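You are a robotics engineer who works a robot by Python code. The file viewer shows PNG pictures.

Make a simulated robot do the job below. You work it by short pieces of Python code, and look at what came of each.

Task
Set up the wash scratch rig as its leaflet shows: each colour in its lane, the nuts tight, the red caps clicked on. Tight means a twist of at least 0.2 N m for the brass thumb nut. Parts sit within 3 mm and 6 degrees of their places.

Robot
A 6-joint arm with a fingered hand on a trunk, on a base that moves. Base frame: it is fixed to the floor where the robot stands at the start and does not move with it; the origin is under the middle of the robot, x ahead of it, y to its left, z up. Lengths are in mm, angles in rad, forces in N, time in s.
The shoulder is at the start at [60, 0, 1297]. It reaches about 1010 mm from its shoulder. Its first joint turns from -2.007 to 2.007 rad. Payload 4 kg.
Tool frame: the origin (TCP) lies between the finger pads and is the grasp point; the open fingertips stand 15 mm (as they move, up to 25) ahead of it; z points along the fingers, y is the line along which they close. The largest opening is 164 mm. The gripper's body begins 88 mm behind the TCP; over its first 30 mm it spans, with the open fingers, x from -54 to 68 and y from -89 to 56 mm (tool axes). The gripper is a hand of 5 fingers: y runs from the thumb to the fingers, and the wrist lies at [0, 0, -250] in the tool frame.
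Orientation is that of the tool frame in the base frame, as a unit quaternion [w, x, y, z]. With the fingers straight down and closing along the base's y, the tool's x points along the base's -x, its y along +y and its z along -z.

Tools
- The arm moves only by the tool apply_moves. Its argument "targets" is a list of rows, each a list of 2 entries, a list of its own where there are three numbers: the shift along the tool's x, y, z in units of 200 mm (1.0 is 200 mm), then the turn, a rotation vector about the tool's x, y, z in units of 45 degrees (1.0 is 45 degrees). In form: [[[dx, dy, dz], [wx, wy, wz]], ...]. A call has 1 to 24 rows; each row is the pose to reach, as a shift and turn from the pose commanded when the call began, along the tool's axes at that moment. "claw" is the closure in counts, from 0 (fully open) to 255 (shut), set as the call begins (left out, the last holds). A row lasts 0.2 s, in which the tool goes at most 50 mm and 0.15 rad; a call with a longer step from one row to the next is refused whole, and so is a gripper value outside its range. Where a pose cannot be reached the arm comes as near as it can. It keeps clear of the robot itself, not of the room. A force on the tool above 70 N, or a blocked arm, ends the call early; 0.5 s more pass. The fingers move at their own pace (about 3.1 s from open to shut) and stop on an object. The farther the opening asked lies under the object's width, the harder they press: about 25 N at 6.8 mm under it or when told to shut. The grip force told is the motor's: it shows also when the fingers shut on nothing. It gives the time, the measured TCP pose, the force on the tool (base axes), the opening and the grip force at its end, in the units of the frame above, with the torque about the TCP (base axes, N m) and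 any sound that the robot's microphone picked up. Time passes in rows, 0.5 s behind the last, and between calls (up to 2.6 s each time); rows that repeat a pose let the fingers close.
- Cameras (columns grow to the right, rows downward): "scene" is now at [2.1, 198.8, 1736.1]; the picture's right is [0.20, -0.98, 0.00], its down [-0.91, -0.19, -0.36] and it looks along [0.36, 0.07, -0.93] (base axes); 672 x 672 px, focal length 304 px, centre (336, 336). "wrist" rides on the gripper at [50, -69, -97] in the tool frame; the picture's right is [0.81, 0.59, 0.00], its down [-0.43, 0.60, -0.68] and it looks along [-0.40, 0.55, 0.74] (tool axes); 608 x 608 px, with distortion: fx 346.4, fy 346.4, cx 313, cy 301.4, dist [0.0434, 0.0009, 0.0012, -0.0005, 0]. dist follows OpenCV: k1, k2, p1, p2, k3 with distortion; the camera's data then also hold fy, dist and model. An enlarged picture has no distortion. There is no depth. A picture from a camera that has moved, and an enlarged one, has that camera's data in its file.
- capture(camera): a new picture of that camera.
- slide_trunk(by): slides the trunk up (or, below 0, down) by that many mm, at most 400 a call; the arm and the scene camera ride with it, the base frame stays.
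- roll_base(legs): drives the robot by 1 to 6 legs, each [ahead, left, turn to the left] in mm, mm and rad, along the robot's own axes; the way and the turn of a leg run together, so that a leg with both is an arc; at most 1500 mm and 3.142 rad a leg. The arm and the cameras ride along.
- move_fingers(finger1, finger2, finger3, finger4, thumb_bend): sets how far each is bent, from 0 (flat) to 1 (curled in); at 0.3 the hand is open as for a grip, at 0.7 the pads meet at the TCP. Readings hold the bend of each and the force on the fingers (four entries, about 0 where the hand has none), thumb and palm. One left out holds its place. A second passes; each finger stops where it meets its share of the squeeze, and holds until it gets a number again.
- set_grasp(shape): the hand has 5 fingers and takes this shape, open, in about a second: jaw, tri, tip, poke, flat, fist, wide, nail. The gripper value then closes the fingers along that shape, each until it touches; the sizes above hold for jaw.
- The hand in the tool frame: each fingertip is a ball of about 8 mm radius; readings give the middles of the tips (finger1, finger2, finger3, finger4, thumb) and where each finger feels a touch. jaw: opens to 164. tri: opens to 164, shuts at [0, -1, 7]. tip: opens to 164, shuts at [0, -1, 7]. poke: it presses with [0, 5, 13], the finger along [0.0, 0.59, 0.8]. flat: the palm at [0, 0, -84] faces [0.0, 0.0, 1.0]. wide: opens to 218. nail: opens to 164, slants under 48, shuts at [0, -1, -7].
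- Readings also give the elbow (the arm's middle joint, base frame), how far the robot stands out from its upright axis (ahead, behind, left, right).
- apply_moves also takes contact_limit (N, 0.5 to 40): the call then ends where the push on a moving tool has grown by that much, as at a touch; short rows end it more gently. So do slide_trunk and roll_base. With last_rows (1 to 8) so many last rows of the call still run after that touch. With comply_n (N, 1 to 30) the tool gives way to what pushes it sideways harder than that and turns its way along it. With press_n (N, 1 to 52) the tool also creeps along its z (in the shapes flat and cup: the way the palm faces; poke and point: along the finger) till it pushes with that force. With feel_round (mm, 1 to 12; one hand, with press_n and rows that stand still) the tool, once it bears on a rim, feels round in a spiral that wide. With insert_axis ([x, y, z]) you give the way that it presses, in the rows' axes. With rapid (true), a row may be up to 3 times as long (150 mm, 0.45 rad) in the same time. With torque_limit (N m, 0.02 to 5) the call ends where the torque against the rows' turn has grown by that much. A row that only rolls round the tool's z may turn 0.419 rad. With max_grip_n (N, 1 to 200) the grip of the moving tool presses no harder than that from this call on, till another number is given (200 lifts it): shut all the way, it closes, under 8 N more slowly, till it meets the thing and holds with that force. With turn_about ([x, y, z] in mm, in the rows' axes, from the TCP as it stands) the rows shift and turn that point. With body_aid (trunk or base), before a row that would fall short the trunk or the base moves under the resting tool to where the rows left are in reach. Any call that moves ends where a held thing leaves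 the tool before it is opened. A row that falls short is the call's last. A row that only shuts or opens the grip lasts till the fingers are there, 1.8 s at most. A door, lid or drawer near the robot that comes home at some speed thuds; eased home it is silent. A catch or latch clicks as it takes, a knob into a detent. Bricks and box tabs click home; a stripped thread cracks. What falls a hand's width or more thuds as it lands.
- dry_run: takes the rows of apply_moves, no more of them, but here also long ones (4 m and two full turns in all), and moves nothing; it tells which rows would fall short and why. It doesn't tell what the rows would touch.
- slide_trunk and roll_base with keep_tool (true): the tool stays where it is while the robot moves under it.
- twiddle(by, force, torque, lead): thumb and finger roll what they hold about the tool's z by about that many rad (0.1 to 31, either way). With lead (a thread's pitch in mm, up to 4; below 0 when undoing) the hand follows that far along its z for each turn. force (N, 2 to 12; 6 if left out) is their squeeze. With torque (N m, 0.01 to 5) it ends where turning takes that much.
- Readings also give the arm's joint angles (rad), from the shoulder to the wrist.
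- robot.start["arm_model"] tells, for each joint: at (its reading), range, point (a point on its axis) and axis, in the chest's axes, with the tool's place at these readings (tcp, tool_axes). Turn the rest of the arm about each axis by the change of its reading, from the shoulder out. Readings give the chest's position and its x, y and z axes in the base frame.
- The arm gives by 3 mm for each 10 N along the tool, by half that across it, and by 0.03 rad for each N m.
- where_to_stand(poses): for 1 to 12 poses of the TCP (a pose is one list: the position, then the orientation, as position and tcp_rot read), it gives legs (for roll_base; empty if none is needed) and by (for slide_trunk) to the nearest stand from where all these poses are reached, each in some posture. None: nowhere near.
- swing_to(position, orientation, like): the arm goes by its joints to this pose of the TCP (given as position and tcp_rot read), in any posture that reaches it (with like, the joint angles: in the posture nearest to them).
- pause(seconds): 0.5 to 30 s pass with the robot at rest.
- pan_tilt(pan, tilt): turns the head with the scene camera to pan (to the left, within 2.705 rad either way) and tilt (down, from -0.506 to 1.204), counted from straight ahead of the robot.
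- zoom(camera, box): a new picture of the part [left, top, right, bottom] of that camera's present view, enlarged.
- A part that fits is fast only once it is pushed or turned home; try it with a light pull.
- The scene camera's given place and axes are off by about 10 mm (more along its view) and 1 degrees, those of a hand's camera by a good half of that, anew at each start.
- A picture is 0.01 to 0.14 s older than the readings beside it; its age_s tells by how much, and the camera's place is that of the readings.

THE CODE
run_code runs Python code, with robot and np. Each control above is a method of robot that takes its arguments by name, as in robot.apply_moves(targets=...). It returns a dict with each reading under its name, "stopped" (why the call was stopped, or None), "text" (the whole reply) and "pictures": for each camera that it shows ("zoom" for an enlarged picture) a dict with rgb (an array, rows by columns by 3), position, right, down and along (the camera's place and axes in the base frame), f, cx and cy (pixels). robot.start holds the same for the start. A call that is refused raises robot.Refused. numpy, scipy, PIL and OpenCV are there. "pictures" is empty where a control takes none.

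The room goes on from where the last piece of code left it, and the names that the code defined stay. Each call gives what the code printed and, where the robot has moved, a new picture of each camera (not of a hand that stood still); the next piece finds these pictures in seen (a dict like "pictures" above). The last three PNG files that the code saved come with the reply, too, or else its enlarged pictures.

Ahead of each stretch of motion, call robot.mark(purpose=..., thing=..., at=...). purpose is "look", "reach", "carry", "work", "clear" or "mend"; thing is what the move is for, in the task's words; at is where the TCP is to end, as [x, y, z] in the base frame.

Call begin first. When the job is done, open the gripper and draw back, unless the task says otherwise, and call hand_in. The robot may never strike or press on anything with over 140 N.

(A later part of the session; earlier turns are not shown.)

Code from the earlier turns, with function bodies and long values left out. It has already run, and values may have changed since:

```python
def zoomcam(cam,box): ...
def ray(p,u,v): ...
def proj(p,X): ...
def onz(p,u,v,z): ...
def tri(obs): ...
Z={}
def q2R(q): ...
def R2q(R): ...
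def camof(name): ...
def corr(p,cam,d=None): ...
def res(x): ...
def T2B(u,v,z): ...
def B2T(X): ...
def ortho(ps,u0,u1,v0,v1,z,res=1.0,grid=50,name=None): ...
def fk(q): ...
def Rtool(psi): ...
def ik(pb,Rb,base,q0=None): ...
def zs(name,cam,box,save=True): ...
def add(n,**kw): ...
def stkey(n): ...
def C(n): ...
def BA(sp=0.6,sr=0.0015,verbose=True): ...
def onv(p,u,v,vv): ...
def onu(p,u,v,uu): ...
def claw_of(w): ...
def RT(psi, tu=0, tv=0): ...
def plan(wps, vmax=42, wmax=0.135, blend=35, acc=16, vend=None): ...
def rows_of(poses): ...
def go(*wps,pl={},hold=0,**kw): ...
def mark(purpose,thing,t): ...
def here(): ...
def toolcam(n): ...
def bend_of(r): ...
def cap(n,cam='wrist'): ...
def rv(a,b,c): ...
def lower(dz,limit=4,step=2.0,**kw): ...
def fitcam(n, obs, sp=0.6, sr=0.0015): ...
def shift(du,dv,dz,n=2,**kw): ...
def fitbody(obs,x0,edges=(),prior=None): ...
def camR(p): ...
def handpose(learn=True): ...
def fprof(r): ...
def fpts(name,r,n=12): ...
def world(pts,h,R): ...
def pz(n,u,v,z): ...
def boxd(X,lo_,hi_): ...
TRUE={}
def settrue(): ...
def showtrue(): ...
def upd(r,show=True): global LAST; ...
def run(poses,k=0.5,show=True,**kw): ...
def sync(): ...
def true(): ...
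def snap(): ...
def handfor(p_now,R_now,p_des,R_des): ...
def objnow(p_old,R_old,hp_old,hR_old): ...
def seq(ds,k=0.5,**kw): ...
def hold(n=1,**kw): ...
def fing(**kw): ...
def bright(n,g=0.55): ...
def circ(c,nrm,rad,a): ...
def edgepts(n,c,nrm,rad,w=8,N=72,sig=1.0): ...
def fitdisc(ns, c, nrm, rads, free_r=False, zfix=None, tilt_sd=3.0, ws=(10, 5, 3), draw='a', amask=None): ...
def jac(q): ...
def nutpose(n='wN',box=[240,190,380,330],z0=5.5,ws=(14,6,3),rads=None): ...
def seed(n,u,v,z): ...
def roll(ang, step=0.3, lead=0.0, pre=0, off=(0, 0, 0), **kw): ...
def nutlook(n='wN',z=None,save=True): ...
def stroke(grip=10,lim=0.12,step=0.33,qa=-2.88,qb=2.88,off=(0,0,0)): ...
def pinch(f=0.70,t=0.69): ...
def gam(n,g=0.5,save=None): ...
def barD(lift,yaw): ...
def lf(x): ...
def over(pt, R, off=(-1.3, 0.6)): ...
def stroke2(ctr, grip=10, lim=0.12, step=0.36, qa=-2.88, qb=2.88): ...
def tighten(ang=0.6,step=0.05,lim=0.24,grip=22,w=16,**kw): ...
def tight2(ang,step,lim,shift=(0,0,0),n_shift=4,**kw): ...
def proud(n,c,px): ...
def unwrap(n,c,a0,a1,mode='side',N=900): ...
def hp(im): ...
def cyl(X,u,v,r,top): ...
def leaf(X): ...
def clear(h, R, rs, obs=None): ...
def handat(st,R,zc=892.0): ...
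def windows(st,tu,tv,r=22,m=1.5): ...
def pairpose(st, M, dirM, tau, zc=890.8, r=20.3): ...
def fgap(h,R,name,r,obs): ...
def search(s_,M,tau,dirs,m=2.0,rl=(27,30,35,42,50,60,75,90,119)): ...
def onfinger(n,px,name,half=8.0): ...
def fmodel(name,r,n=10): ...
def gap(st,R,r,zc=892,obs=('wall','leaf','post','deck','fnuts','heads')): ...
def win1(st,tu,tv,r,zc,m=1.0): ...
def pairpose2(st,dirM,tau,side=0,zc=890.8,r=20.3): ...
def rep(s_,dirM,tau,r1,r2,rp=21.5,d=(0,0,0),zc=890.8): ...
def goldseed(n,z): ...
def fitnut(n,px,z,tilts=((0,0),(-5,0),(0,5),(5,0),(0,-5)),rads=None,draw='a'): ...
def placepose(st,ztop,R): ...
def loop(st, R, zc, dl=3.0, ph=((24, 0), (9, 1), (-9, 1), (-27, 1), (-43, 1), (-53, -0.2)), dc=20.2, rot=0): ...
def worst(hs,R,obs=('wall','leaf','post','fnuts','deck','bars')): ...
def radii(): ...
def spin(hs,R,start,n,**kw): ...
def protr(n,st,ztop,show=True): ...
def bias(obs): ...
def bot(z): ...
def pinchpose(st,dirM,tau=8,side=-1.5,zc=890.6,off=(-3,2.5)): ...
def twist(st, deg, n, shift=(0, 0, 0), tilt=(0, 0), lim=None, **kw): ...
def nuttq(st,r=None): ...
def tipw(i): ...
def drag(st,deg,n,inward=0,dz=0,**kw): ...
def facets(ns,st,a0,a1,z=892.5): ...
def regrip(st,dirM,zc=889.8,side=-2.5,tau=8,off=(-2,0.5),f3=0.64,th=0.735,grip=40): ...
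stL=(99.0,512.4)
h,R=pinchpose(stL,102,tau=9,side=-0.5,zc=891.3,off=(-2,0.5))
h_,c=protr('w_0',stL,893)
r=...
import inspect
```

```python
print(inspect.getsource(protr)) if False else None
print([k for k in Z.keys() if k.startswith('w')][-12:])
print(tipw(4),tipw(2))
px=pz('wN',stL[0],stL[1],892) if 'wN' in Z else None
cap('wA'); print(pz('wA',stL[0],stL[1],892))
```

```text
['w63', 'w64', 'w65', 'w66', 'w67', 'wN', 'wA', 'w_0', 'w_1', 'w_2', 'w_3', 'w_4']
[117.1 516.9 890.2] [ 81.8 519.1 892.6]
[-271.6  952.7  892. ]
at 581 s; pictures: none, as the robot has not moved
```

```python
def zat(name,cam,X,half,save=None):
    # enlarged picture centred on a table-frame point
    n0=name[0]+'Z';cap(n0);p=proj(C(n0),T2B(*X))[0];W_=608 if cam=='wrist' else 672
    x=float(np.clip(p[0],half,W_-half));y=float(np.clip(p[1],half,W_-half))
    return zs(name,cam,[int(x-half),int(y-half),int(x-half)+2*half,int(y-half)+2*half],save)
```

```text
at 581 s; pictures: none, as the robot has not moved
```

```python
zat('w70','wrist',(*stL,891),50,False)
mark('work','brass thumb nut (back left)',(105,507,898.5))
drag(stL,12,3,inward=1);nuttq(stL)
zat('w71','wrist',(*stL,891),50,False)
facets(['w70','w71'],stL,-110,10,893)
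```

```text
thumb at 14 deg, r 18.7, z 890.2
t=581.8 [103.6 506.8 899. ] psi -162.30 tilt [-0.16, 9.64] F [16.4 11.8  2.7] Tq [0.09, -0.22, 0.0] w 101.1 g 18.4 ff [0.0, 0.1, 8.3, 0.1, 28.1, 0.1]
   | touch: [-, -, [-14.3, 12.7, 6.5], -, [0.1, -8.8, 10.0]]
   err [-0.5 -0.4  0.5] [0.14, -0.05, -0.15]
   twist on the nut 0.145 [[69.1, 95.0, -10.2], [-17.9, 16.6, 8.0]] [-0.2, -13.3, 9.0]
w70 proud 4.07 [ 99.  513.1 892.2]
w71 proud 4.10 [ 97.9 511.5 892.7]
at 582 s; pictures: scene, wrist, a.png, b.png
```

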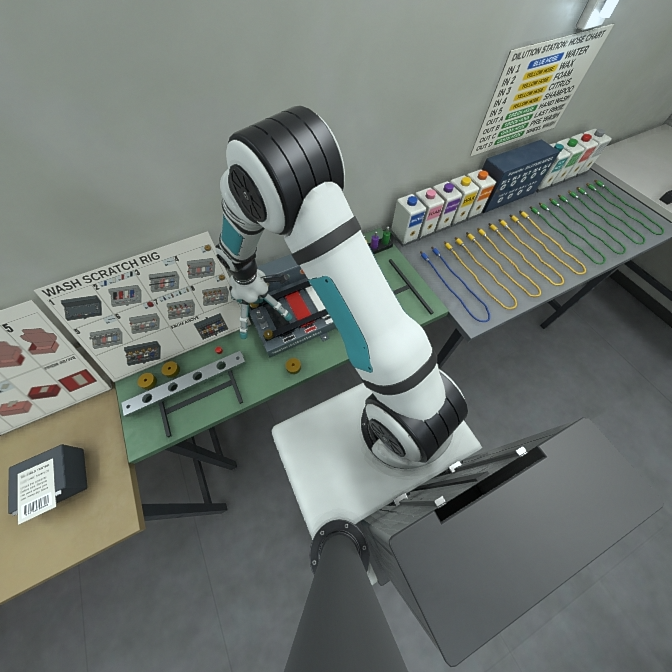

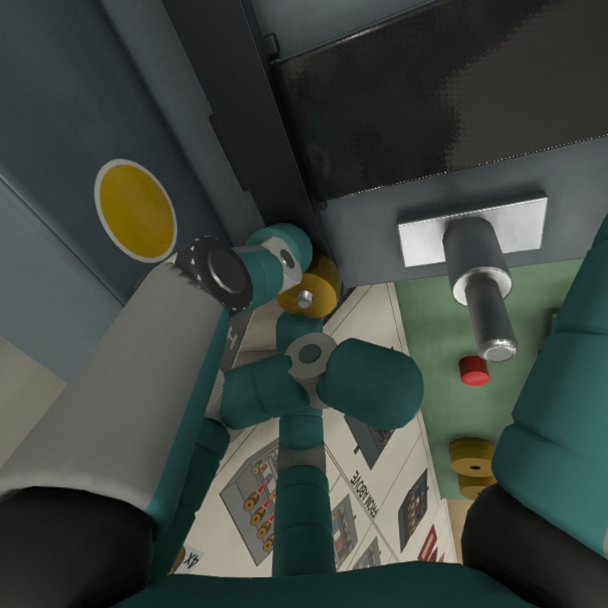

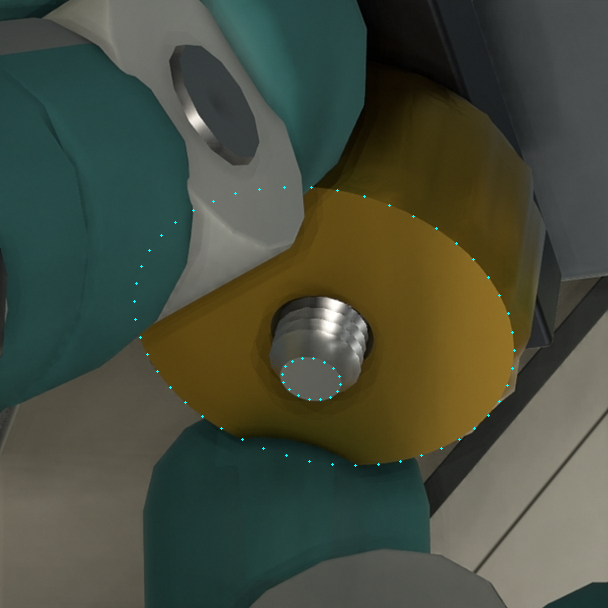

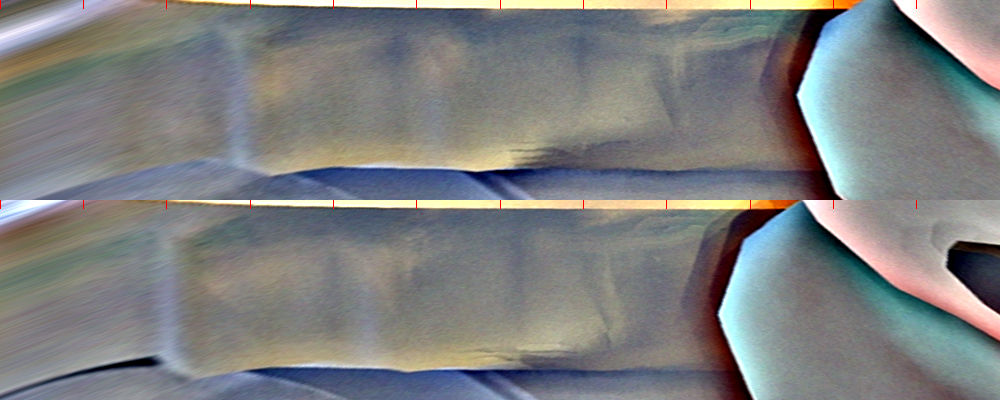

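```python
print(tipw(4),tipw(2))
mark('work','brass thumb nut (back left)',(102,501,898.8))
drag(stL,16,4,inward=1,dz=-0.3);nuttq(stL)
zat('w72','wrist',(*stL,891),50,False)
facets(['w71','w72'],stL,-110,10,893);print(tipw(4),tipw(2))
```

```text
[116.2 512.6 890.8] [ 82.3 519.9 893.2]
   thumb at 1 deg, r 17.2, z 890.8
t=583.1 [104.1 497.9 897.5] psi -162.41 tilt [0.09, 9.1] F [16.8  3.4  0.8] Tq [0.04, -0.16, -0.2] w 101.2 g 17.6 ff [0.1, 0.0, 10.5, 0.1, 24.6, 0.0]
   | touch: [-, -, [-21.9, 11.1, 7.9], -, [-2.9, -7.7, 8.0]]
   err [ 2.1 -4.4 -1.2] [-0.54, -0.23, -0.14]
   twist on the nut 0.061 [[69.1, 95.0, -10.2], [-24.7, 14.0, 7.8]] [0.5, -10.6, 7.8]
w71 proud 4.10 [ 97.9 511.5 892.7]
w72 proud 4.19 [ 99.6 511.6 892.3]
[114.4 501.9 890.2] [ 83.2 518.2 892.8]
at 583 s; pictures: scene, wrist, a.png, b.png
```

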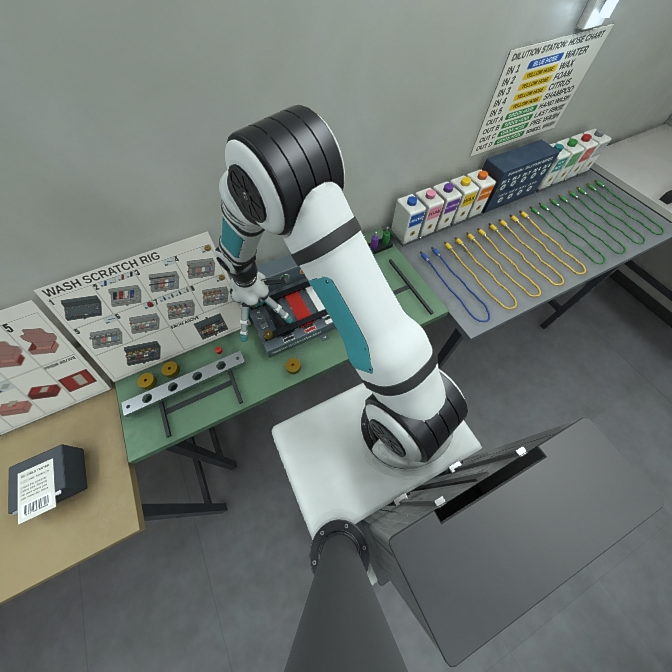

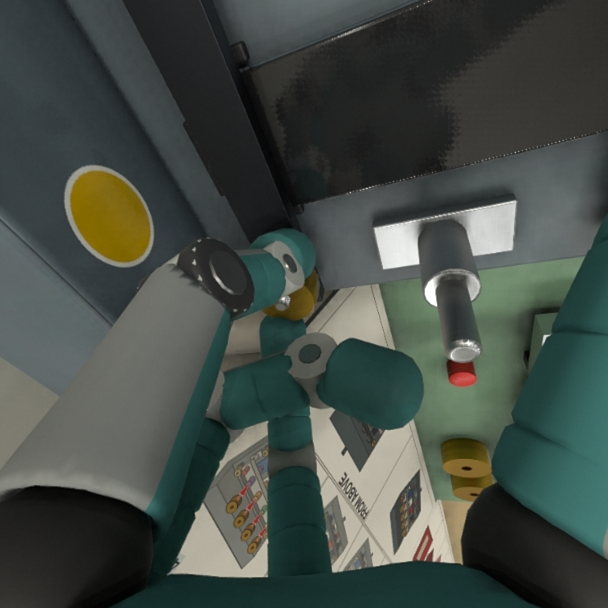

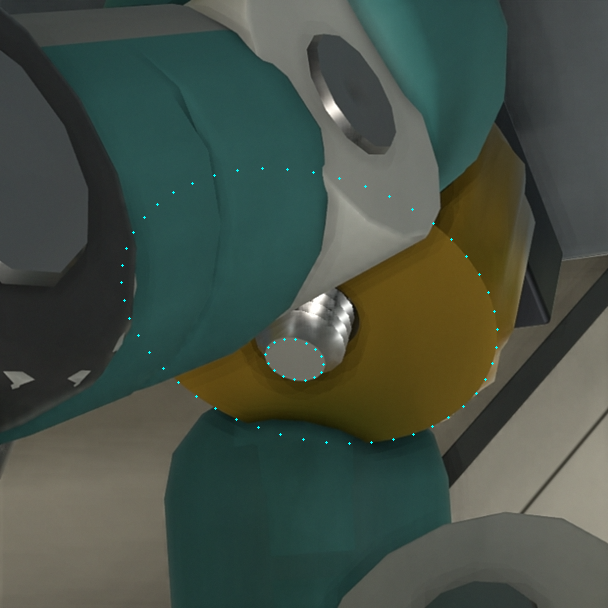

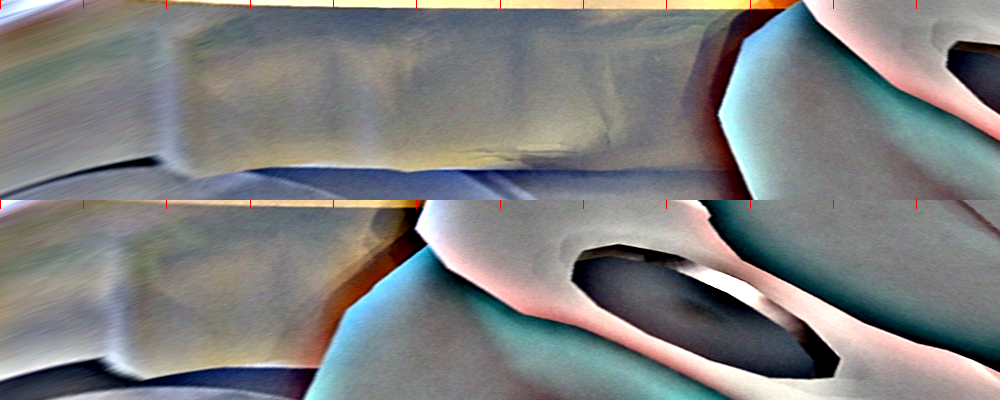

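```python
mark('work','brass thumb nut (back left)',(100,511,898))
fing(thumb_bend=0.628,finger3=0.61);sync();print(true(),tipw(4),tipw(2))
h,R=pinchpose(stL,102,tau=9,side=-0.5,zc=890.3,off=(-2,0.5));print(h,clear(h,R,dict(f1=119,f2=119,f3=30,f4=-1,th=30),['wall','leaf','post']))
```

```text
t=584.3 [ 97.2 498.1 896.6] psi -162.24 tilt [-0.46, 8.95] F [ 0.2 -0.1 -0.1] Tq [-0.05, 0.03, 0.0] w 98.9 g 0.0 ff [0.1, 0.1, 0.1, 0.0, 0.0, 0.0]
   | mean force: [3.28, -3.15, 0.67]
   tips [[112.6, -36.3, -10.6], [69.1, 95.0, -10.2], [-15.4, 21.7, 7.0], [19.9, 7.3, -46.7], [0.1, -26.0, 6.7]] [0.0, 0.0, 0.61, 1.0, 0.61]
[ 97.2 498.1 896.6] [122. 507. 891.] [ 71.8 507.1 891.2]
[100.7 509.9 896.9] {'wall': (3.2, 'th'), 'leaf': (2.7, 'f3'), 'post': (23.8, 'f4')}
at 584 s; pictures: scene, wrist
```

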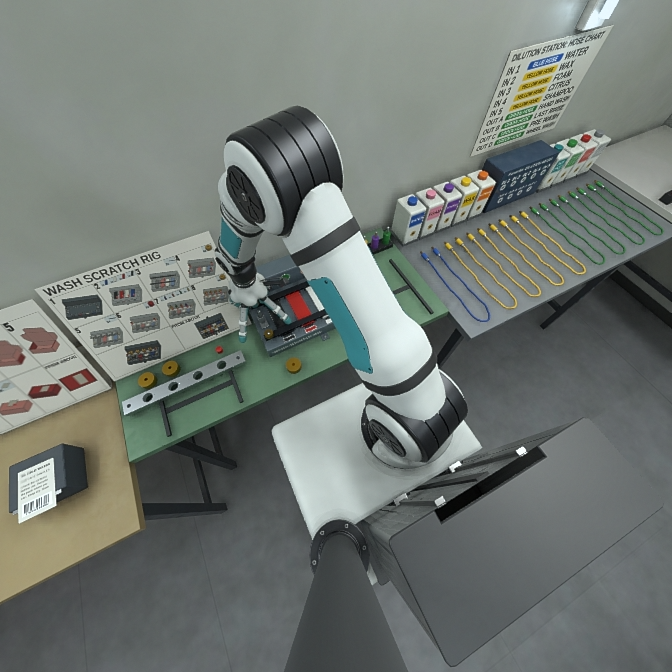

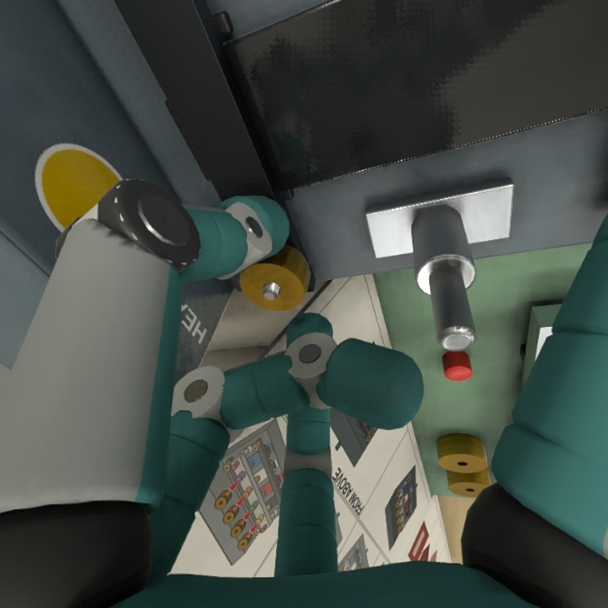

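```python
go((*h,R));sync();print(tipw(4),tipw(2))
zat('w73','wrist',(*stL,891),50,False);facets(['w71','w73'],stL,-110,10,893)
```

```text
t=585.6 [101.8 510.3 895.8] psi -150.30 tilt [-2.47, 8.65] F [-0.4 -1.   0.2] Tq [-0.03, 0.01, 0.01] w 99.0 g 0.1 ff [0.1, 0.0, 0.0, 0.0, 0.0, 0.0]
   err [ 1.1  0.5 -1.1] [-0.05, 0.14, -0.12]
[123.  524.1 889.3] [ 75.  513.8 890.4]
w71 proud 4.10 [ 97.9 511.5 892.7]
w73 proud 4.07 [ 99.1 512.6 892. ]
at 586 s; pictures: scene, wrist, a.png, b.png
```

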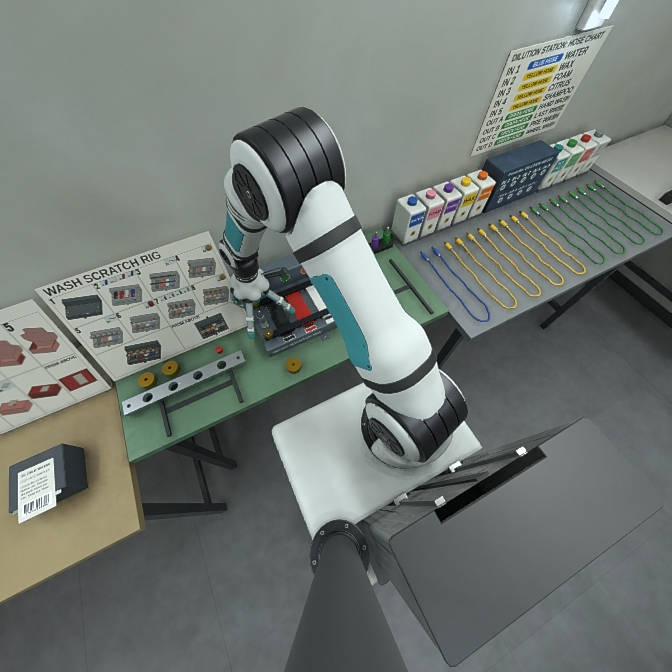

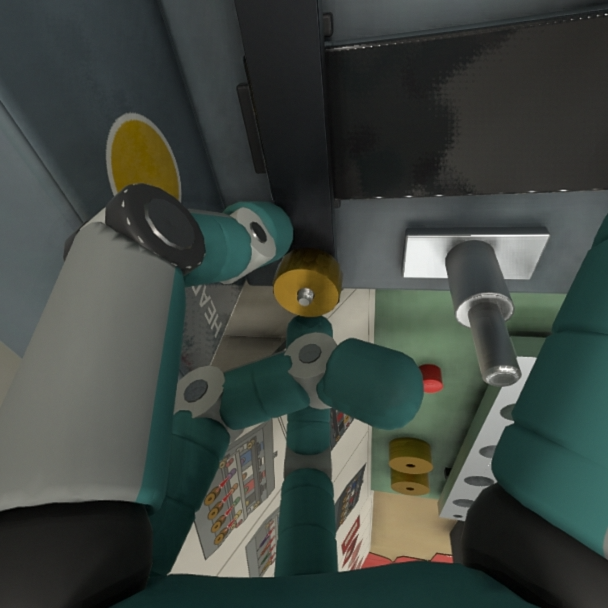

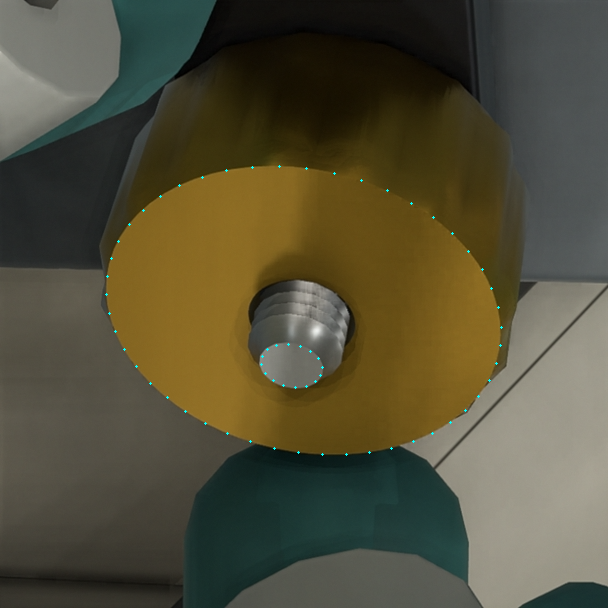

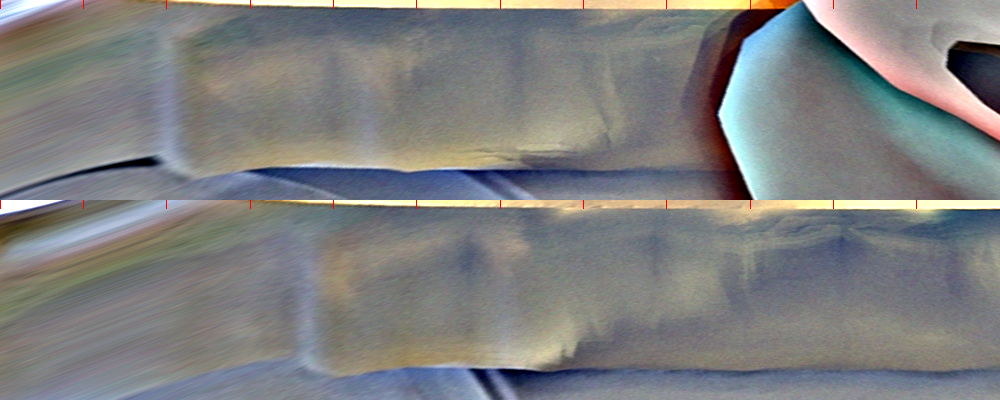

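```python
fing(thumb_bend=0.715,finger3=0.64);sync();print(tipw(4),tipw(2));nuttq(stL)
twist(stL,12,3,shift=(-1,-3,-0.3));nuttq(stL);print(tipw(4),tipw(2))
zat('w74','wrist',(*stL,891),50,False);facets(['w73','w74'],stL,-110,10,893)
```

```text
t=586.8 [105.  514.4 898.7] psi -150.41 tilt [-2.11, 9.11] F [9.6 6.6 3.7] Tq [0.07, -0.14, 0.03] w 101.5 g 16.7 ff [0.0, 0.0, 9.6, 0.1, 23.8, 0.0]
   | mean force: [4.81, -1.38, 4.3]
   | touch: [-, -, [-9.8, 15.7, 7.8], -, [1.2, -7.0, 10.0]]
   tips [[112.6, -36.3, -10.6], [69.1, 95.0, -10.2], [-13.1, 20.8, 8.4], [19.9, 7.3, -46.7], [0.0, -10.7, 9.3]] [0.0, 0.0, 0.62, 1.0, 0.7]
[113.9 521.2 890.1] [ 80.1 516.7 891.5]
   twist on the nut 0.050 [[69.1, 95.0, -10.2], [-13.1, 20.8, 8.4]] [0.0, -10.7, 9.3]
t=587.9 [102.6 513.5 899.1] psi -162.21 tilt [-0.58, 9.77] F [11.8 14.8 -0.2] Tq [0.13, -0.1, 0.04] w 101.1 g 12.5 ff [0.1, 0.1, 3.9, 0.0, 20.9, 0.1]
   | touch: [-, -, [-6.2, 16.6, 7.8], -, [0.4, -10.7, 9.0]]
   err [-1.7  3.4  0.6] [0.42, 0.37, 0.23]
   twist on the nut 0.079 [[69.1, 95.0, -10.2], [-8.5, 22.5, 8.0]] [0.0, -13.6, 8.4]
[115.4 519.1 891.4] [ 78.5 516.  891.6]
w73 proud 4.07 [ 99.1 512.6 892. ]
w74 proud 4.19 [ 98.6 513.3 893.1]
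at 588 s; pictures: scene, wrist, a.png, b.png
```

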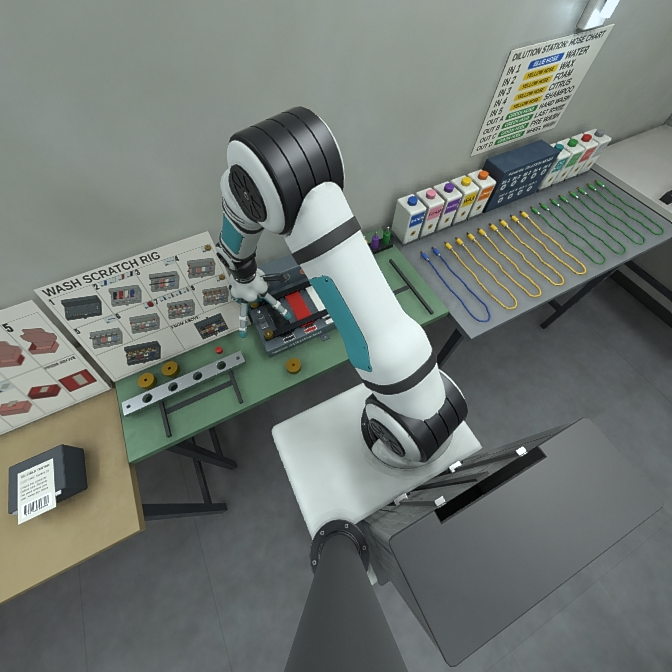

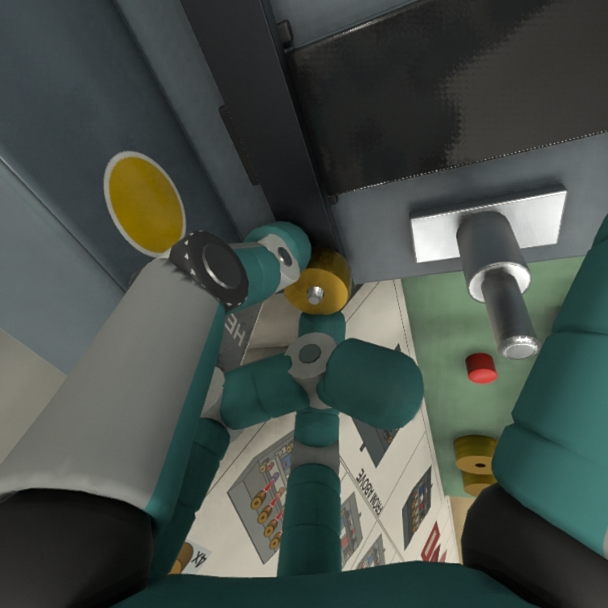

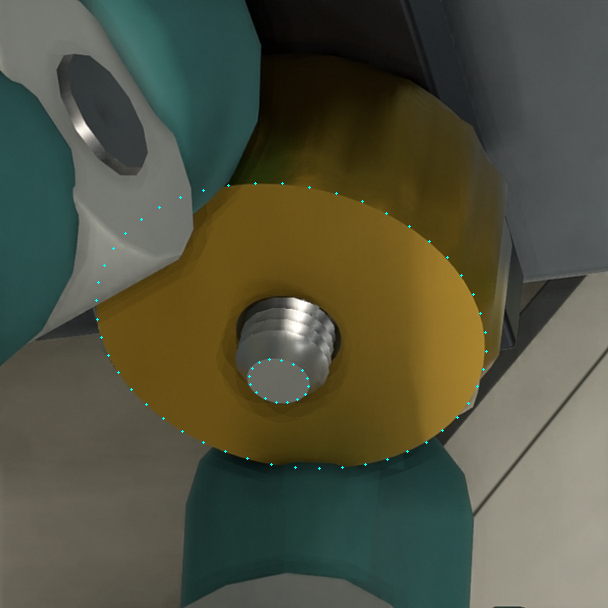

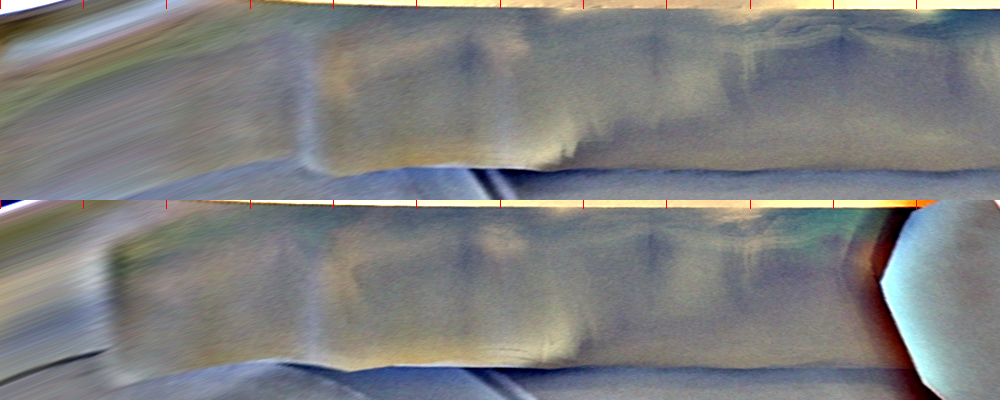

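```python
drag(stL,14,4,inward=4.5,dz=-1.3);nuttq(stL);print(tipw(4),tipw(2))
zat('w75','wrist',(*stL,891),50,False);facets(['w74','w75'],stL,-110,10,893)
```

```text
thumb at 22 deg, r 17.7, z 891.4
t=589.2 [101.8 502.8 900.7] psi -162.26 tilt [-0.23, 9.51] F [17.9  5.5  6.5] Tq [0.08, -0.26, 0.0] w 101.0 g 13.5 ff [0.0, 0.1, 1.8, 0.0, 24.6, 0.1]
   | touch: [-, -, [-10.6, 14.4, 6.2], -, [0.4, -12.0, 11.7]]
   err [ 2.5 -5.9  2.9] [-0.26, -0.35, -0.07]
   twist on the nut 0.187 [[69.1, 95.0, -10.2], [-10.4, 21.4, 5.8]] [-0.4, -15.0, 9.5]
[115.9 509.3 892.1] [ 78.2 507.  895.6]
w74 proud 4.19 [ 98.6 513.3 893.1]
w75 proud 4.07 [ 98.  512.8 893.9]
at 589 s; pictures: scene, wrist, a.png, b.png
```

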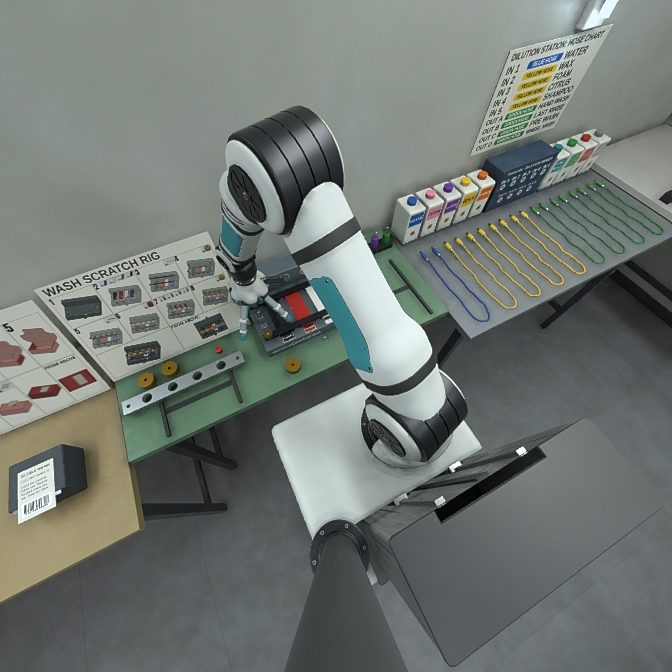

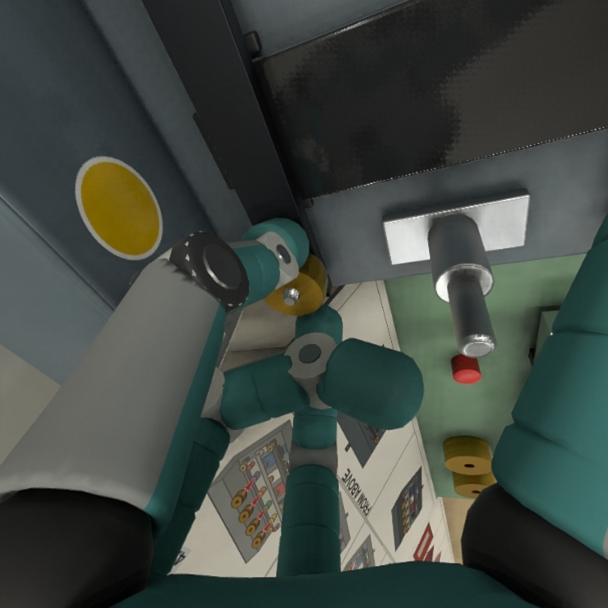

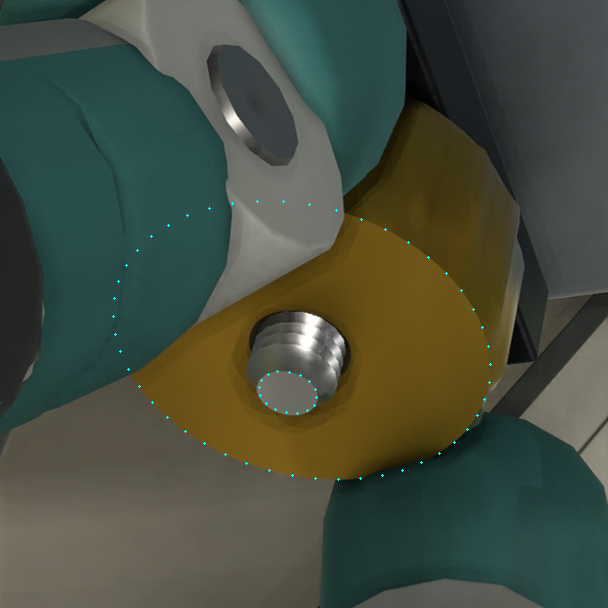

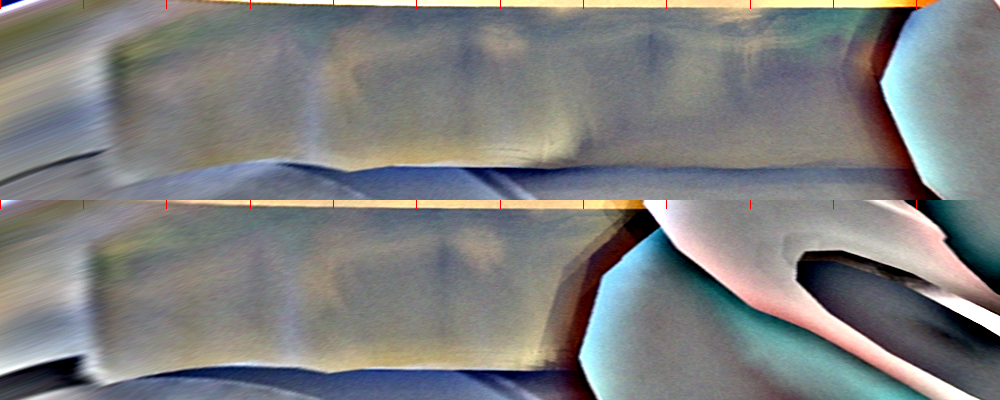

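```python
sync();seq([(-2,0.7,-0.7),(-4,1.4,-1.4),(-5.5,1.9,-2)],k=0);sync();nuttq(stL);print(tipw(4),tipw(2))
zat('w76','wrist',(*stL,891),50,False);facets(['w75','w76'],stL,-110,10,893.5)
```

```text
t=590.5 [104.8 501.7 898.4] psi -162.76 tilt [0.63, 8.64] F [17.9 -2.4 -0.2] Tq [-0.08, -0.17, -0.07] w 101.6 g 11.6 ff [0.0, 0.0, 3.1, 0.1, 19.3, 0.1]
   | touch: [-, -, [-13.9, 16.5, 8.2], -, [-1.9, -6.6, 8.2]]
   | stopped in row 3: the held thing left the tool; the commanded pose is now the measured one
   twist on the nut 0.107 [[69.1, 95.0, -10.2], [-14.5, 21.4, 7.2]] [0.1, -12.1, 8.2]
[116.4 506.4 890.9] [ 80.1 510.1 892.1]
w75 proud 4.07 [ 98.  512.8 893.9]
w76 proud 4.10 [ 98.7 513.2 892.7]
at 591 s; pictures: scene, wrist, a.png, b.png
```

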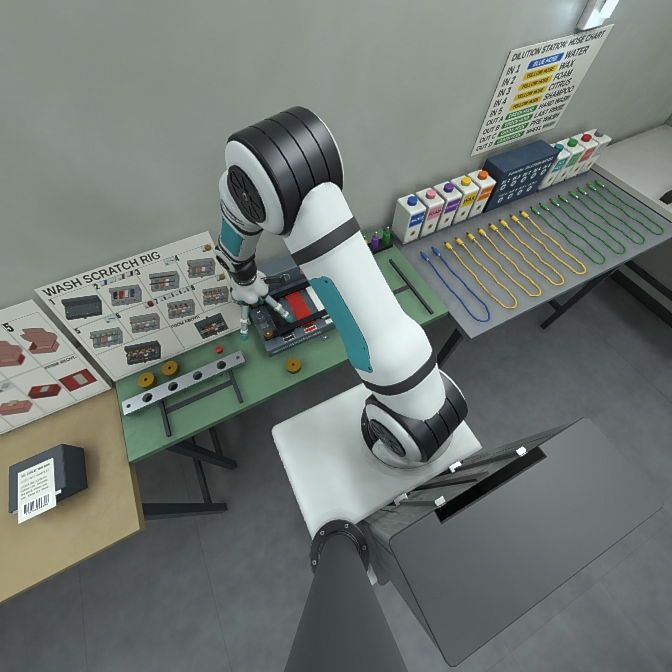

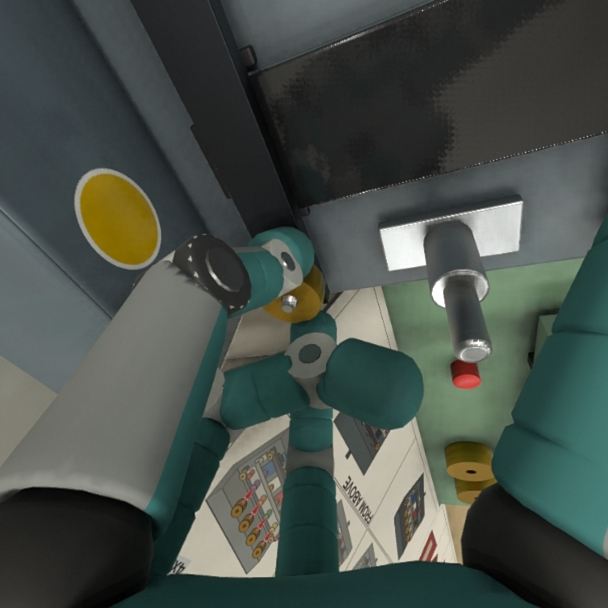

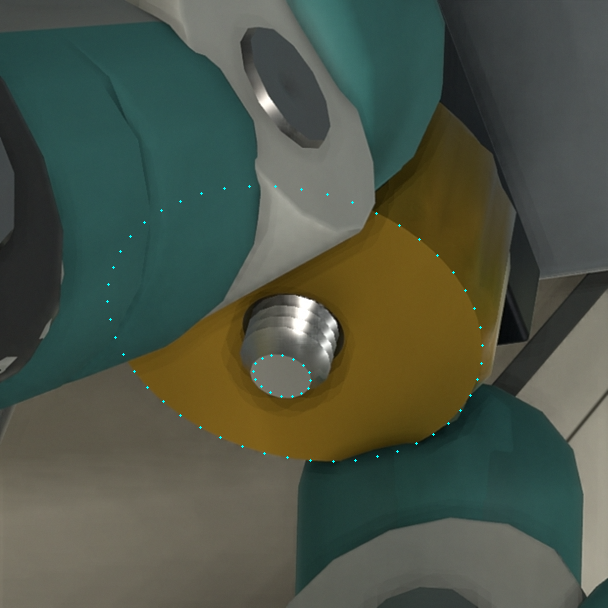

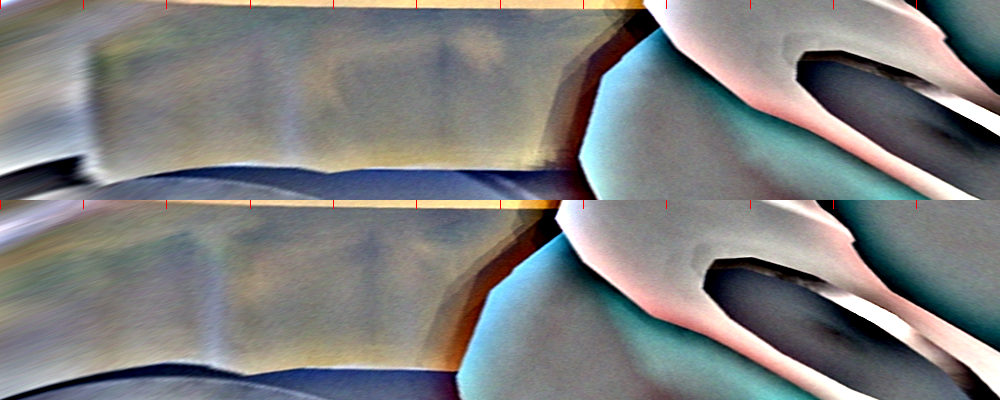

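```python
sync();seq([(-2,-0.6,-0.4),(-4,-1.2,-0.8),(-6,-1.8,-1.2)],k=0);sync();nuttq(stL);print(tipw(4),tipw(2))
zat('w77','wrist',(*stL,891),50,False);facets(['w76','w77'],stL,-110,10,893)
```

```text
t=591.4 [103.4 497.4 898.2] psi -162.99 tilt [0.55, 8.5] F [23.5 -3.2  0.5] Tq [-0.0, -0.16, -0.18] w 101.5 g 17.4 ff [0.1, 0.1, 5.5, 0.0, 29.6, 0.0]
   | touch: [-, -, [-16.2, 13.1, 9.6], -, [-2.7, -8.2, 8.3]]
   err [ 4.7 -2.5  1.1] [-0.14, 0.11, -0.23]
   twist on the nut 0.157 [[69.1, 95.0, -10.2], [-15.5, 18.9, 8.5]] [0.1, -12.1, 8.2]
[115.1 502.1 890.7] [ 80.9 507.8 891. ]
w76 proud 4.49 [103.1 510.3 897.3]
w77 proud 4.19 [ 98.9 511.3 893. ]
at 591 s; pictures: scene, wrist, a.png, b.png
```

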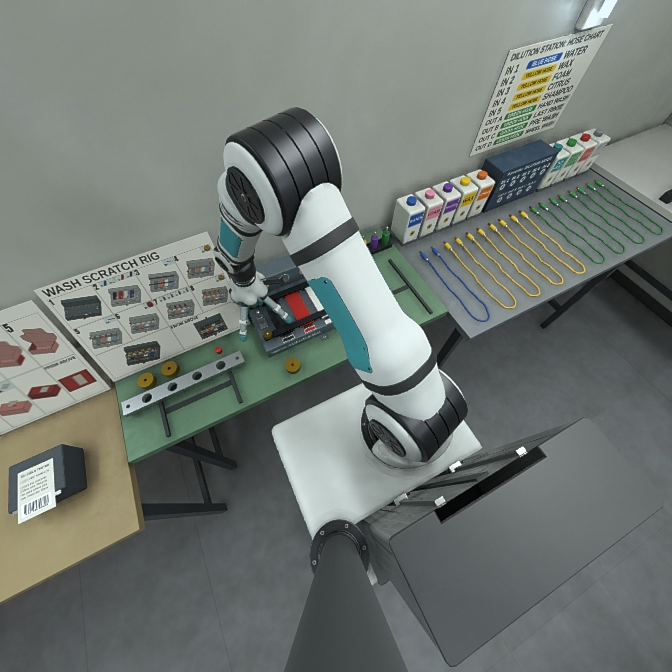

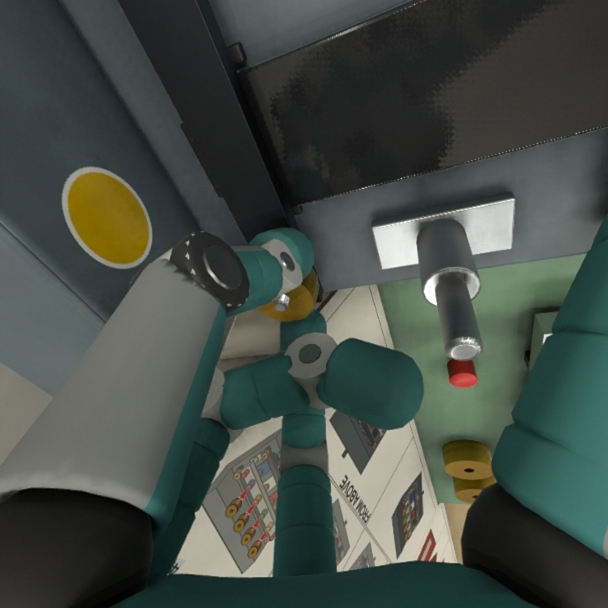

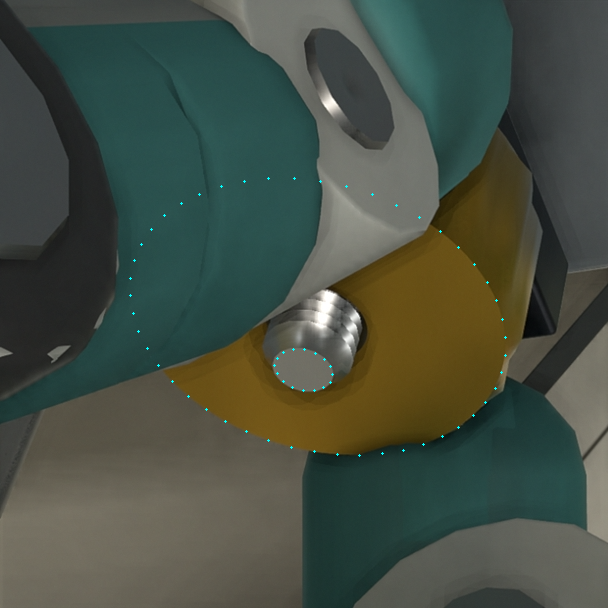

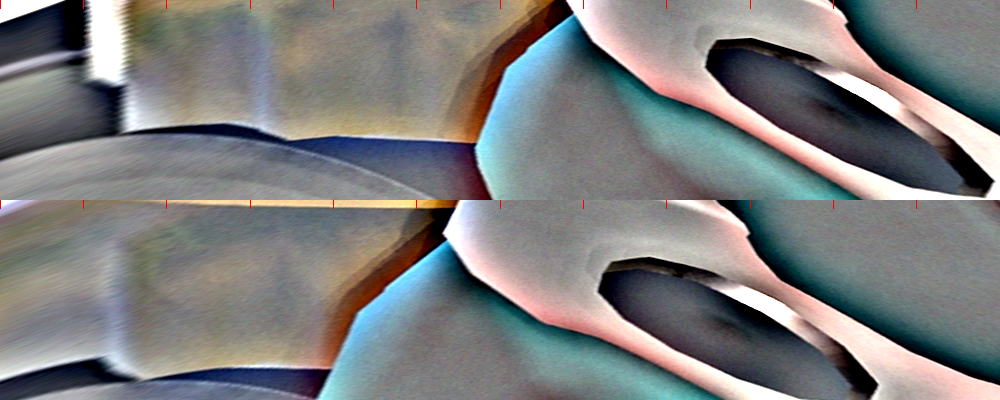

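```python
fing(thumb_bend=0.628,finger3=0.61);sync();print(true(),tipw(4),tipw(2))
h,R=pinchpose(stL,102,tau=9,side=-0.5,zc=890.3,off=(-2,0.5))
go((*(h+[-0.5,0,0]),R));sync();print(tipw(4),tipw(2))
zat('w78','wrist',(*stL,891),50,False);facets(['w73','w78'],stL,-110,10,892.3)
```

```text
t=592.6 [ 92.5 500.6 898. ] psi -162.68 tilt [0.15, 9.04] F [-0.1 -0.1  0.3] Tq [0.02, 0.03, 0.01] w 99.0 g 0.4 ff [0.0, 0.0, 0.0, 0.1, 0.1, 0.0]
   | mean force: [4.14, -7.18, 0.24]
   tips [[112.6, -36.3, -10.6], [69.1, 95.0, -10.2], [-15.9, 22.6, 7.7], [19.9, 7.3, -46.7], [-0.8, -28.3, 6.7]] [0.0, 0.0, 0.61, 1.0, 0.6]
[ 92.5 500.6 898. ] [119.3 510.8 892.9] [ 66.2 510.1 891.6]
t=593.9 [101.  510.2 896.9] psi -150.07 tilt [-2.14, 8.56] F [-0.5  0.3 -0.4] Tq [-0.02, -0.02, 0.02] w 98.9 g 0.0 ff [0.1, 0.0, 0.0, 0.0, 0.0, 0.0]
   err [ 0.8  0.3 -0. ] [-0.14, -0.22, 0.09]
[125.7 525.9 891.2] [ 73.3 513.6 890.7]
w73 proud 4.07 [ 99.1 512.6 892. ]
w78 proud 4.10 [ 98.2 512.9 892.6]
at 594 s; pictures: scene, wrist, a.png, b.png
```

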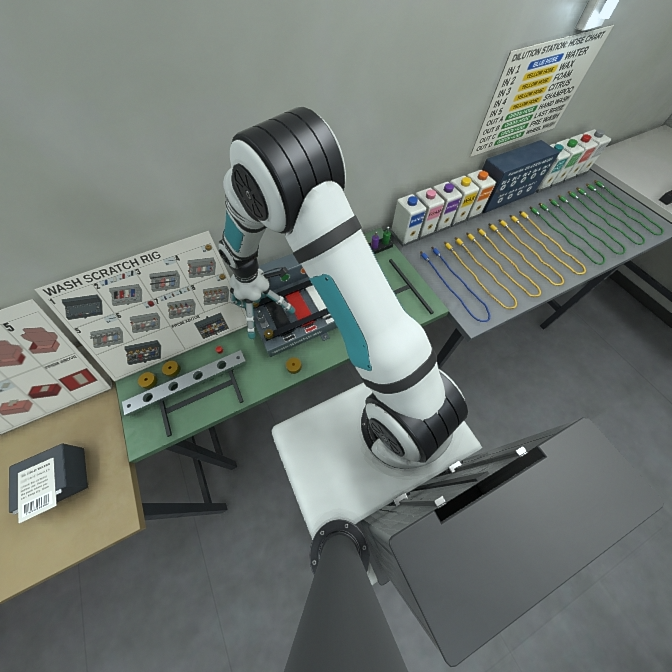

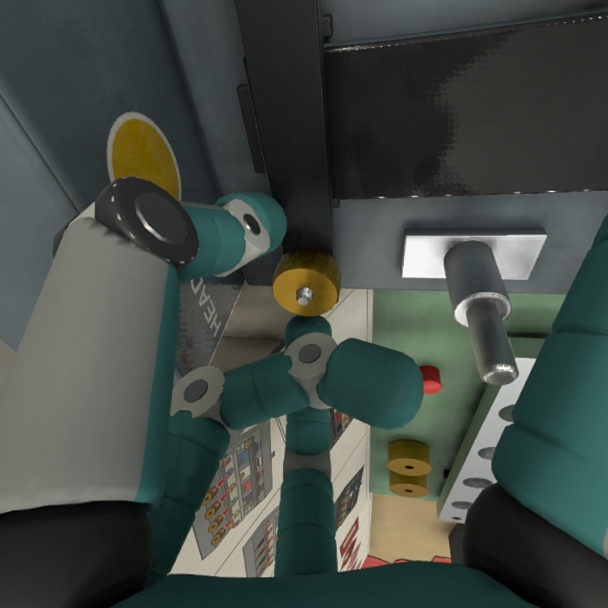

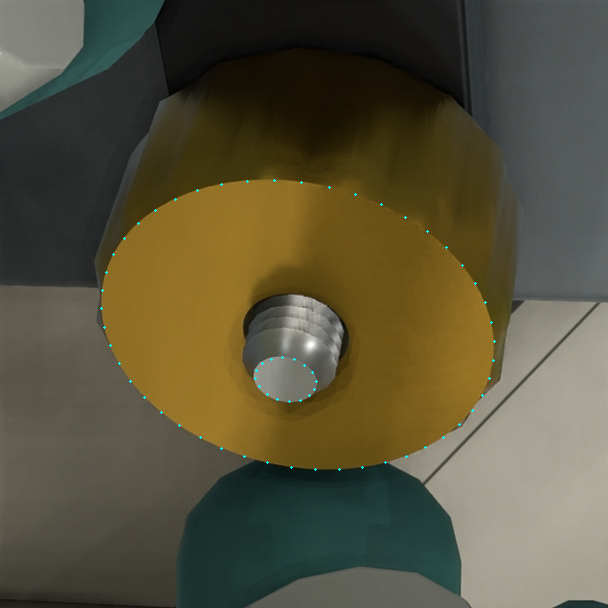

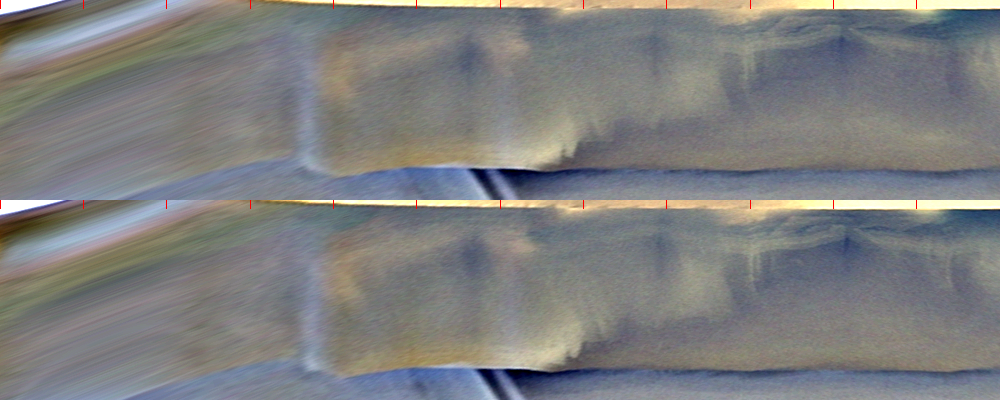

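```python
seq([(-0.3,0.5,-1.4)],k=0);fing(thumb_bend=0.715,finger3=0.64);sync();print(tipw(4),tipw(2));nuttq(stL)
t0=tipw(4);a=np.arctan2(t0[1]-stL[1],t0[0]-stL[0]);nn=np.array([np.cos(a),np.sin(a)]);print(np.degrees(a))
twist(t0[:2],12,4,shift=(*(-7*nn+1.5*np.array([nn[1],-nn[0]])),-1.2));nuttq(stL);print(tipw(4),tipw(2))
zat('w79','wrist',(*stL,891),50,False);facets(['w78','w79'],stL,-110,10,892.8)
```

```text
t=594.6 [100.3 510.9 896.4] psi -150.24 tilt [-2.11, 8.76] F [-0.4 -0.   0.8] Tq [-0.01, 0.0, 0.0] w 99.0 g 0.2 ff [0.0, 0.0, 0.0, 0.0, 0.3, 0.0]
   err [-0.5  0.2  0.9] [0.2, -0.01, -0.16]
t=595.9 [103.4 516.9 896.7] psi -150.24 tilt [-2.07, 9.35] F [ 9.7 12.8 -0.5] Tq [0.16, -0.06, 0.1] w 101.6 g 13.3 ff [0.0, 0.0, 5.2, 0.0, 21.2, 0.1]
   | mean force: [5.72, 2.85, 1.0]
   | touch: [-, -, [-9.3, 13.9, 6.9], -, [1.9, -8.3, 11.4]]
   tips [[112.6, -36.3, -10.6], [69.1, 95.0, -10.2], [-12.9, 18.1, 7.0], [19.9, 7.3, -46.7], [0.6, -10.9, 9.5]] [0.0, 0.0, 0.63, 1.0, 0.7]
[112.8 523.3 887.8] [ 81.  520.1 891. ]
   twist on the nut 0.112 [[69.1, 95.0, -10.2], [-12.9, 18.1, 7.0]] [0.6, -10.9, 9.5]
38.43994193046199
t=597.1 [102.3 520.  895.5] psi -157.13 tilt [-0.91, 10.34] F [15.   9.2 -3.7] Tq [0.08, -0.07, 0.07] w 101.5 g 9.9 ff [0.0, 0.0, 1.4, 0.0, 18.4, 0.0]
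   | touch: [-, -, [-27.8, 29.0, -1.7], -, [1.7, -6.0, 8.3]]
   | stopped in row 4: the held thing left the tool; the commanded pose is now the measured one
   twist on the nut 0.003 [[69.1, 95.0, -10.2], [-13.1, 18.2, 7.0]] [0.1, -10.0, 8.1]
[113.  525.1 888.7] [ 81.9 525.9 890.5]
w78 proud 4.10 [ 98.2 512.9 892.6]
w79 proud 4.22 [ 98.6 512.8 893.2]
at 597 s; pictures: scene, wrist, a.png, b.png
```

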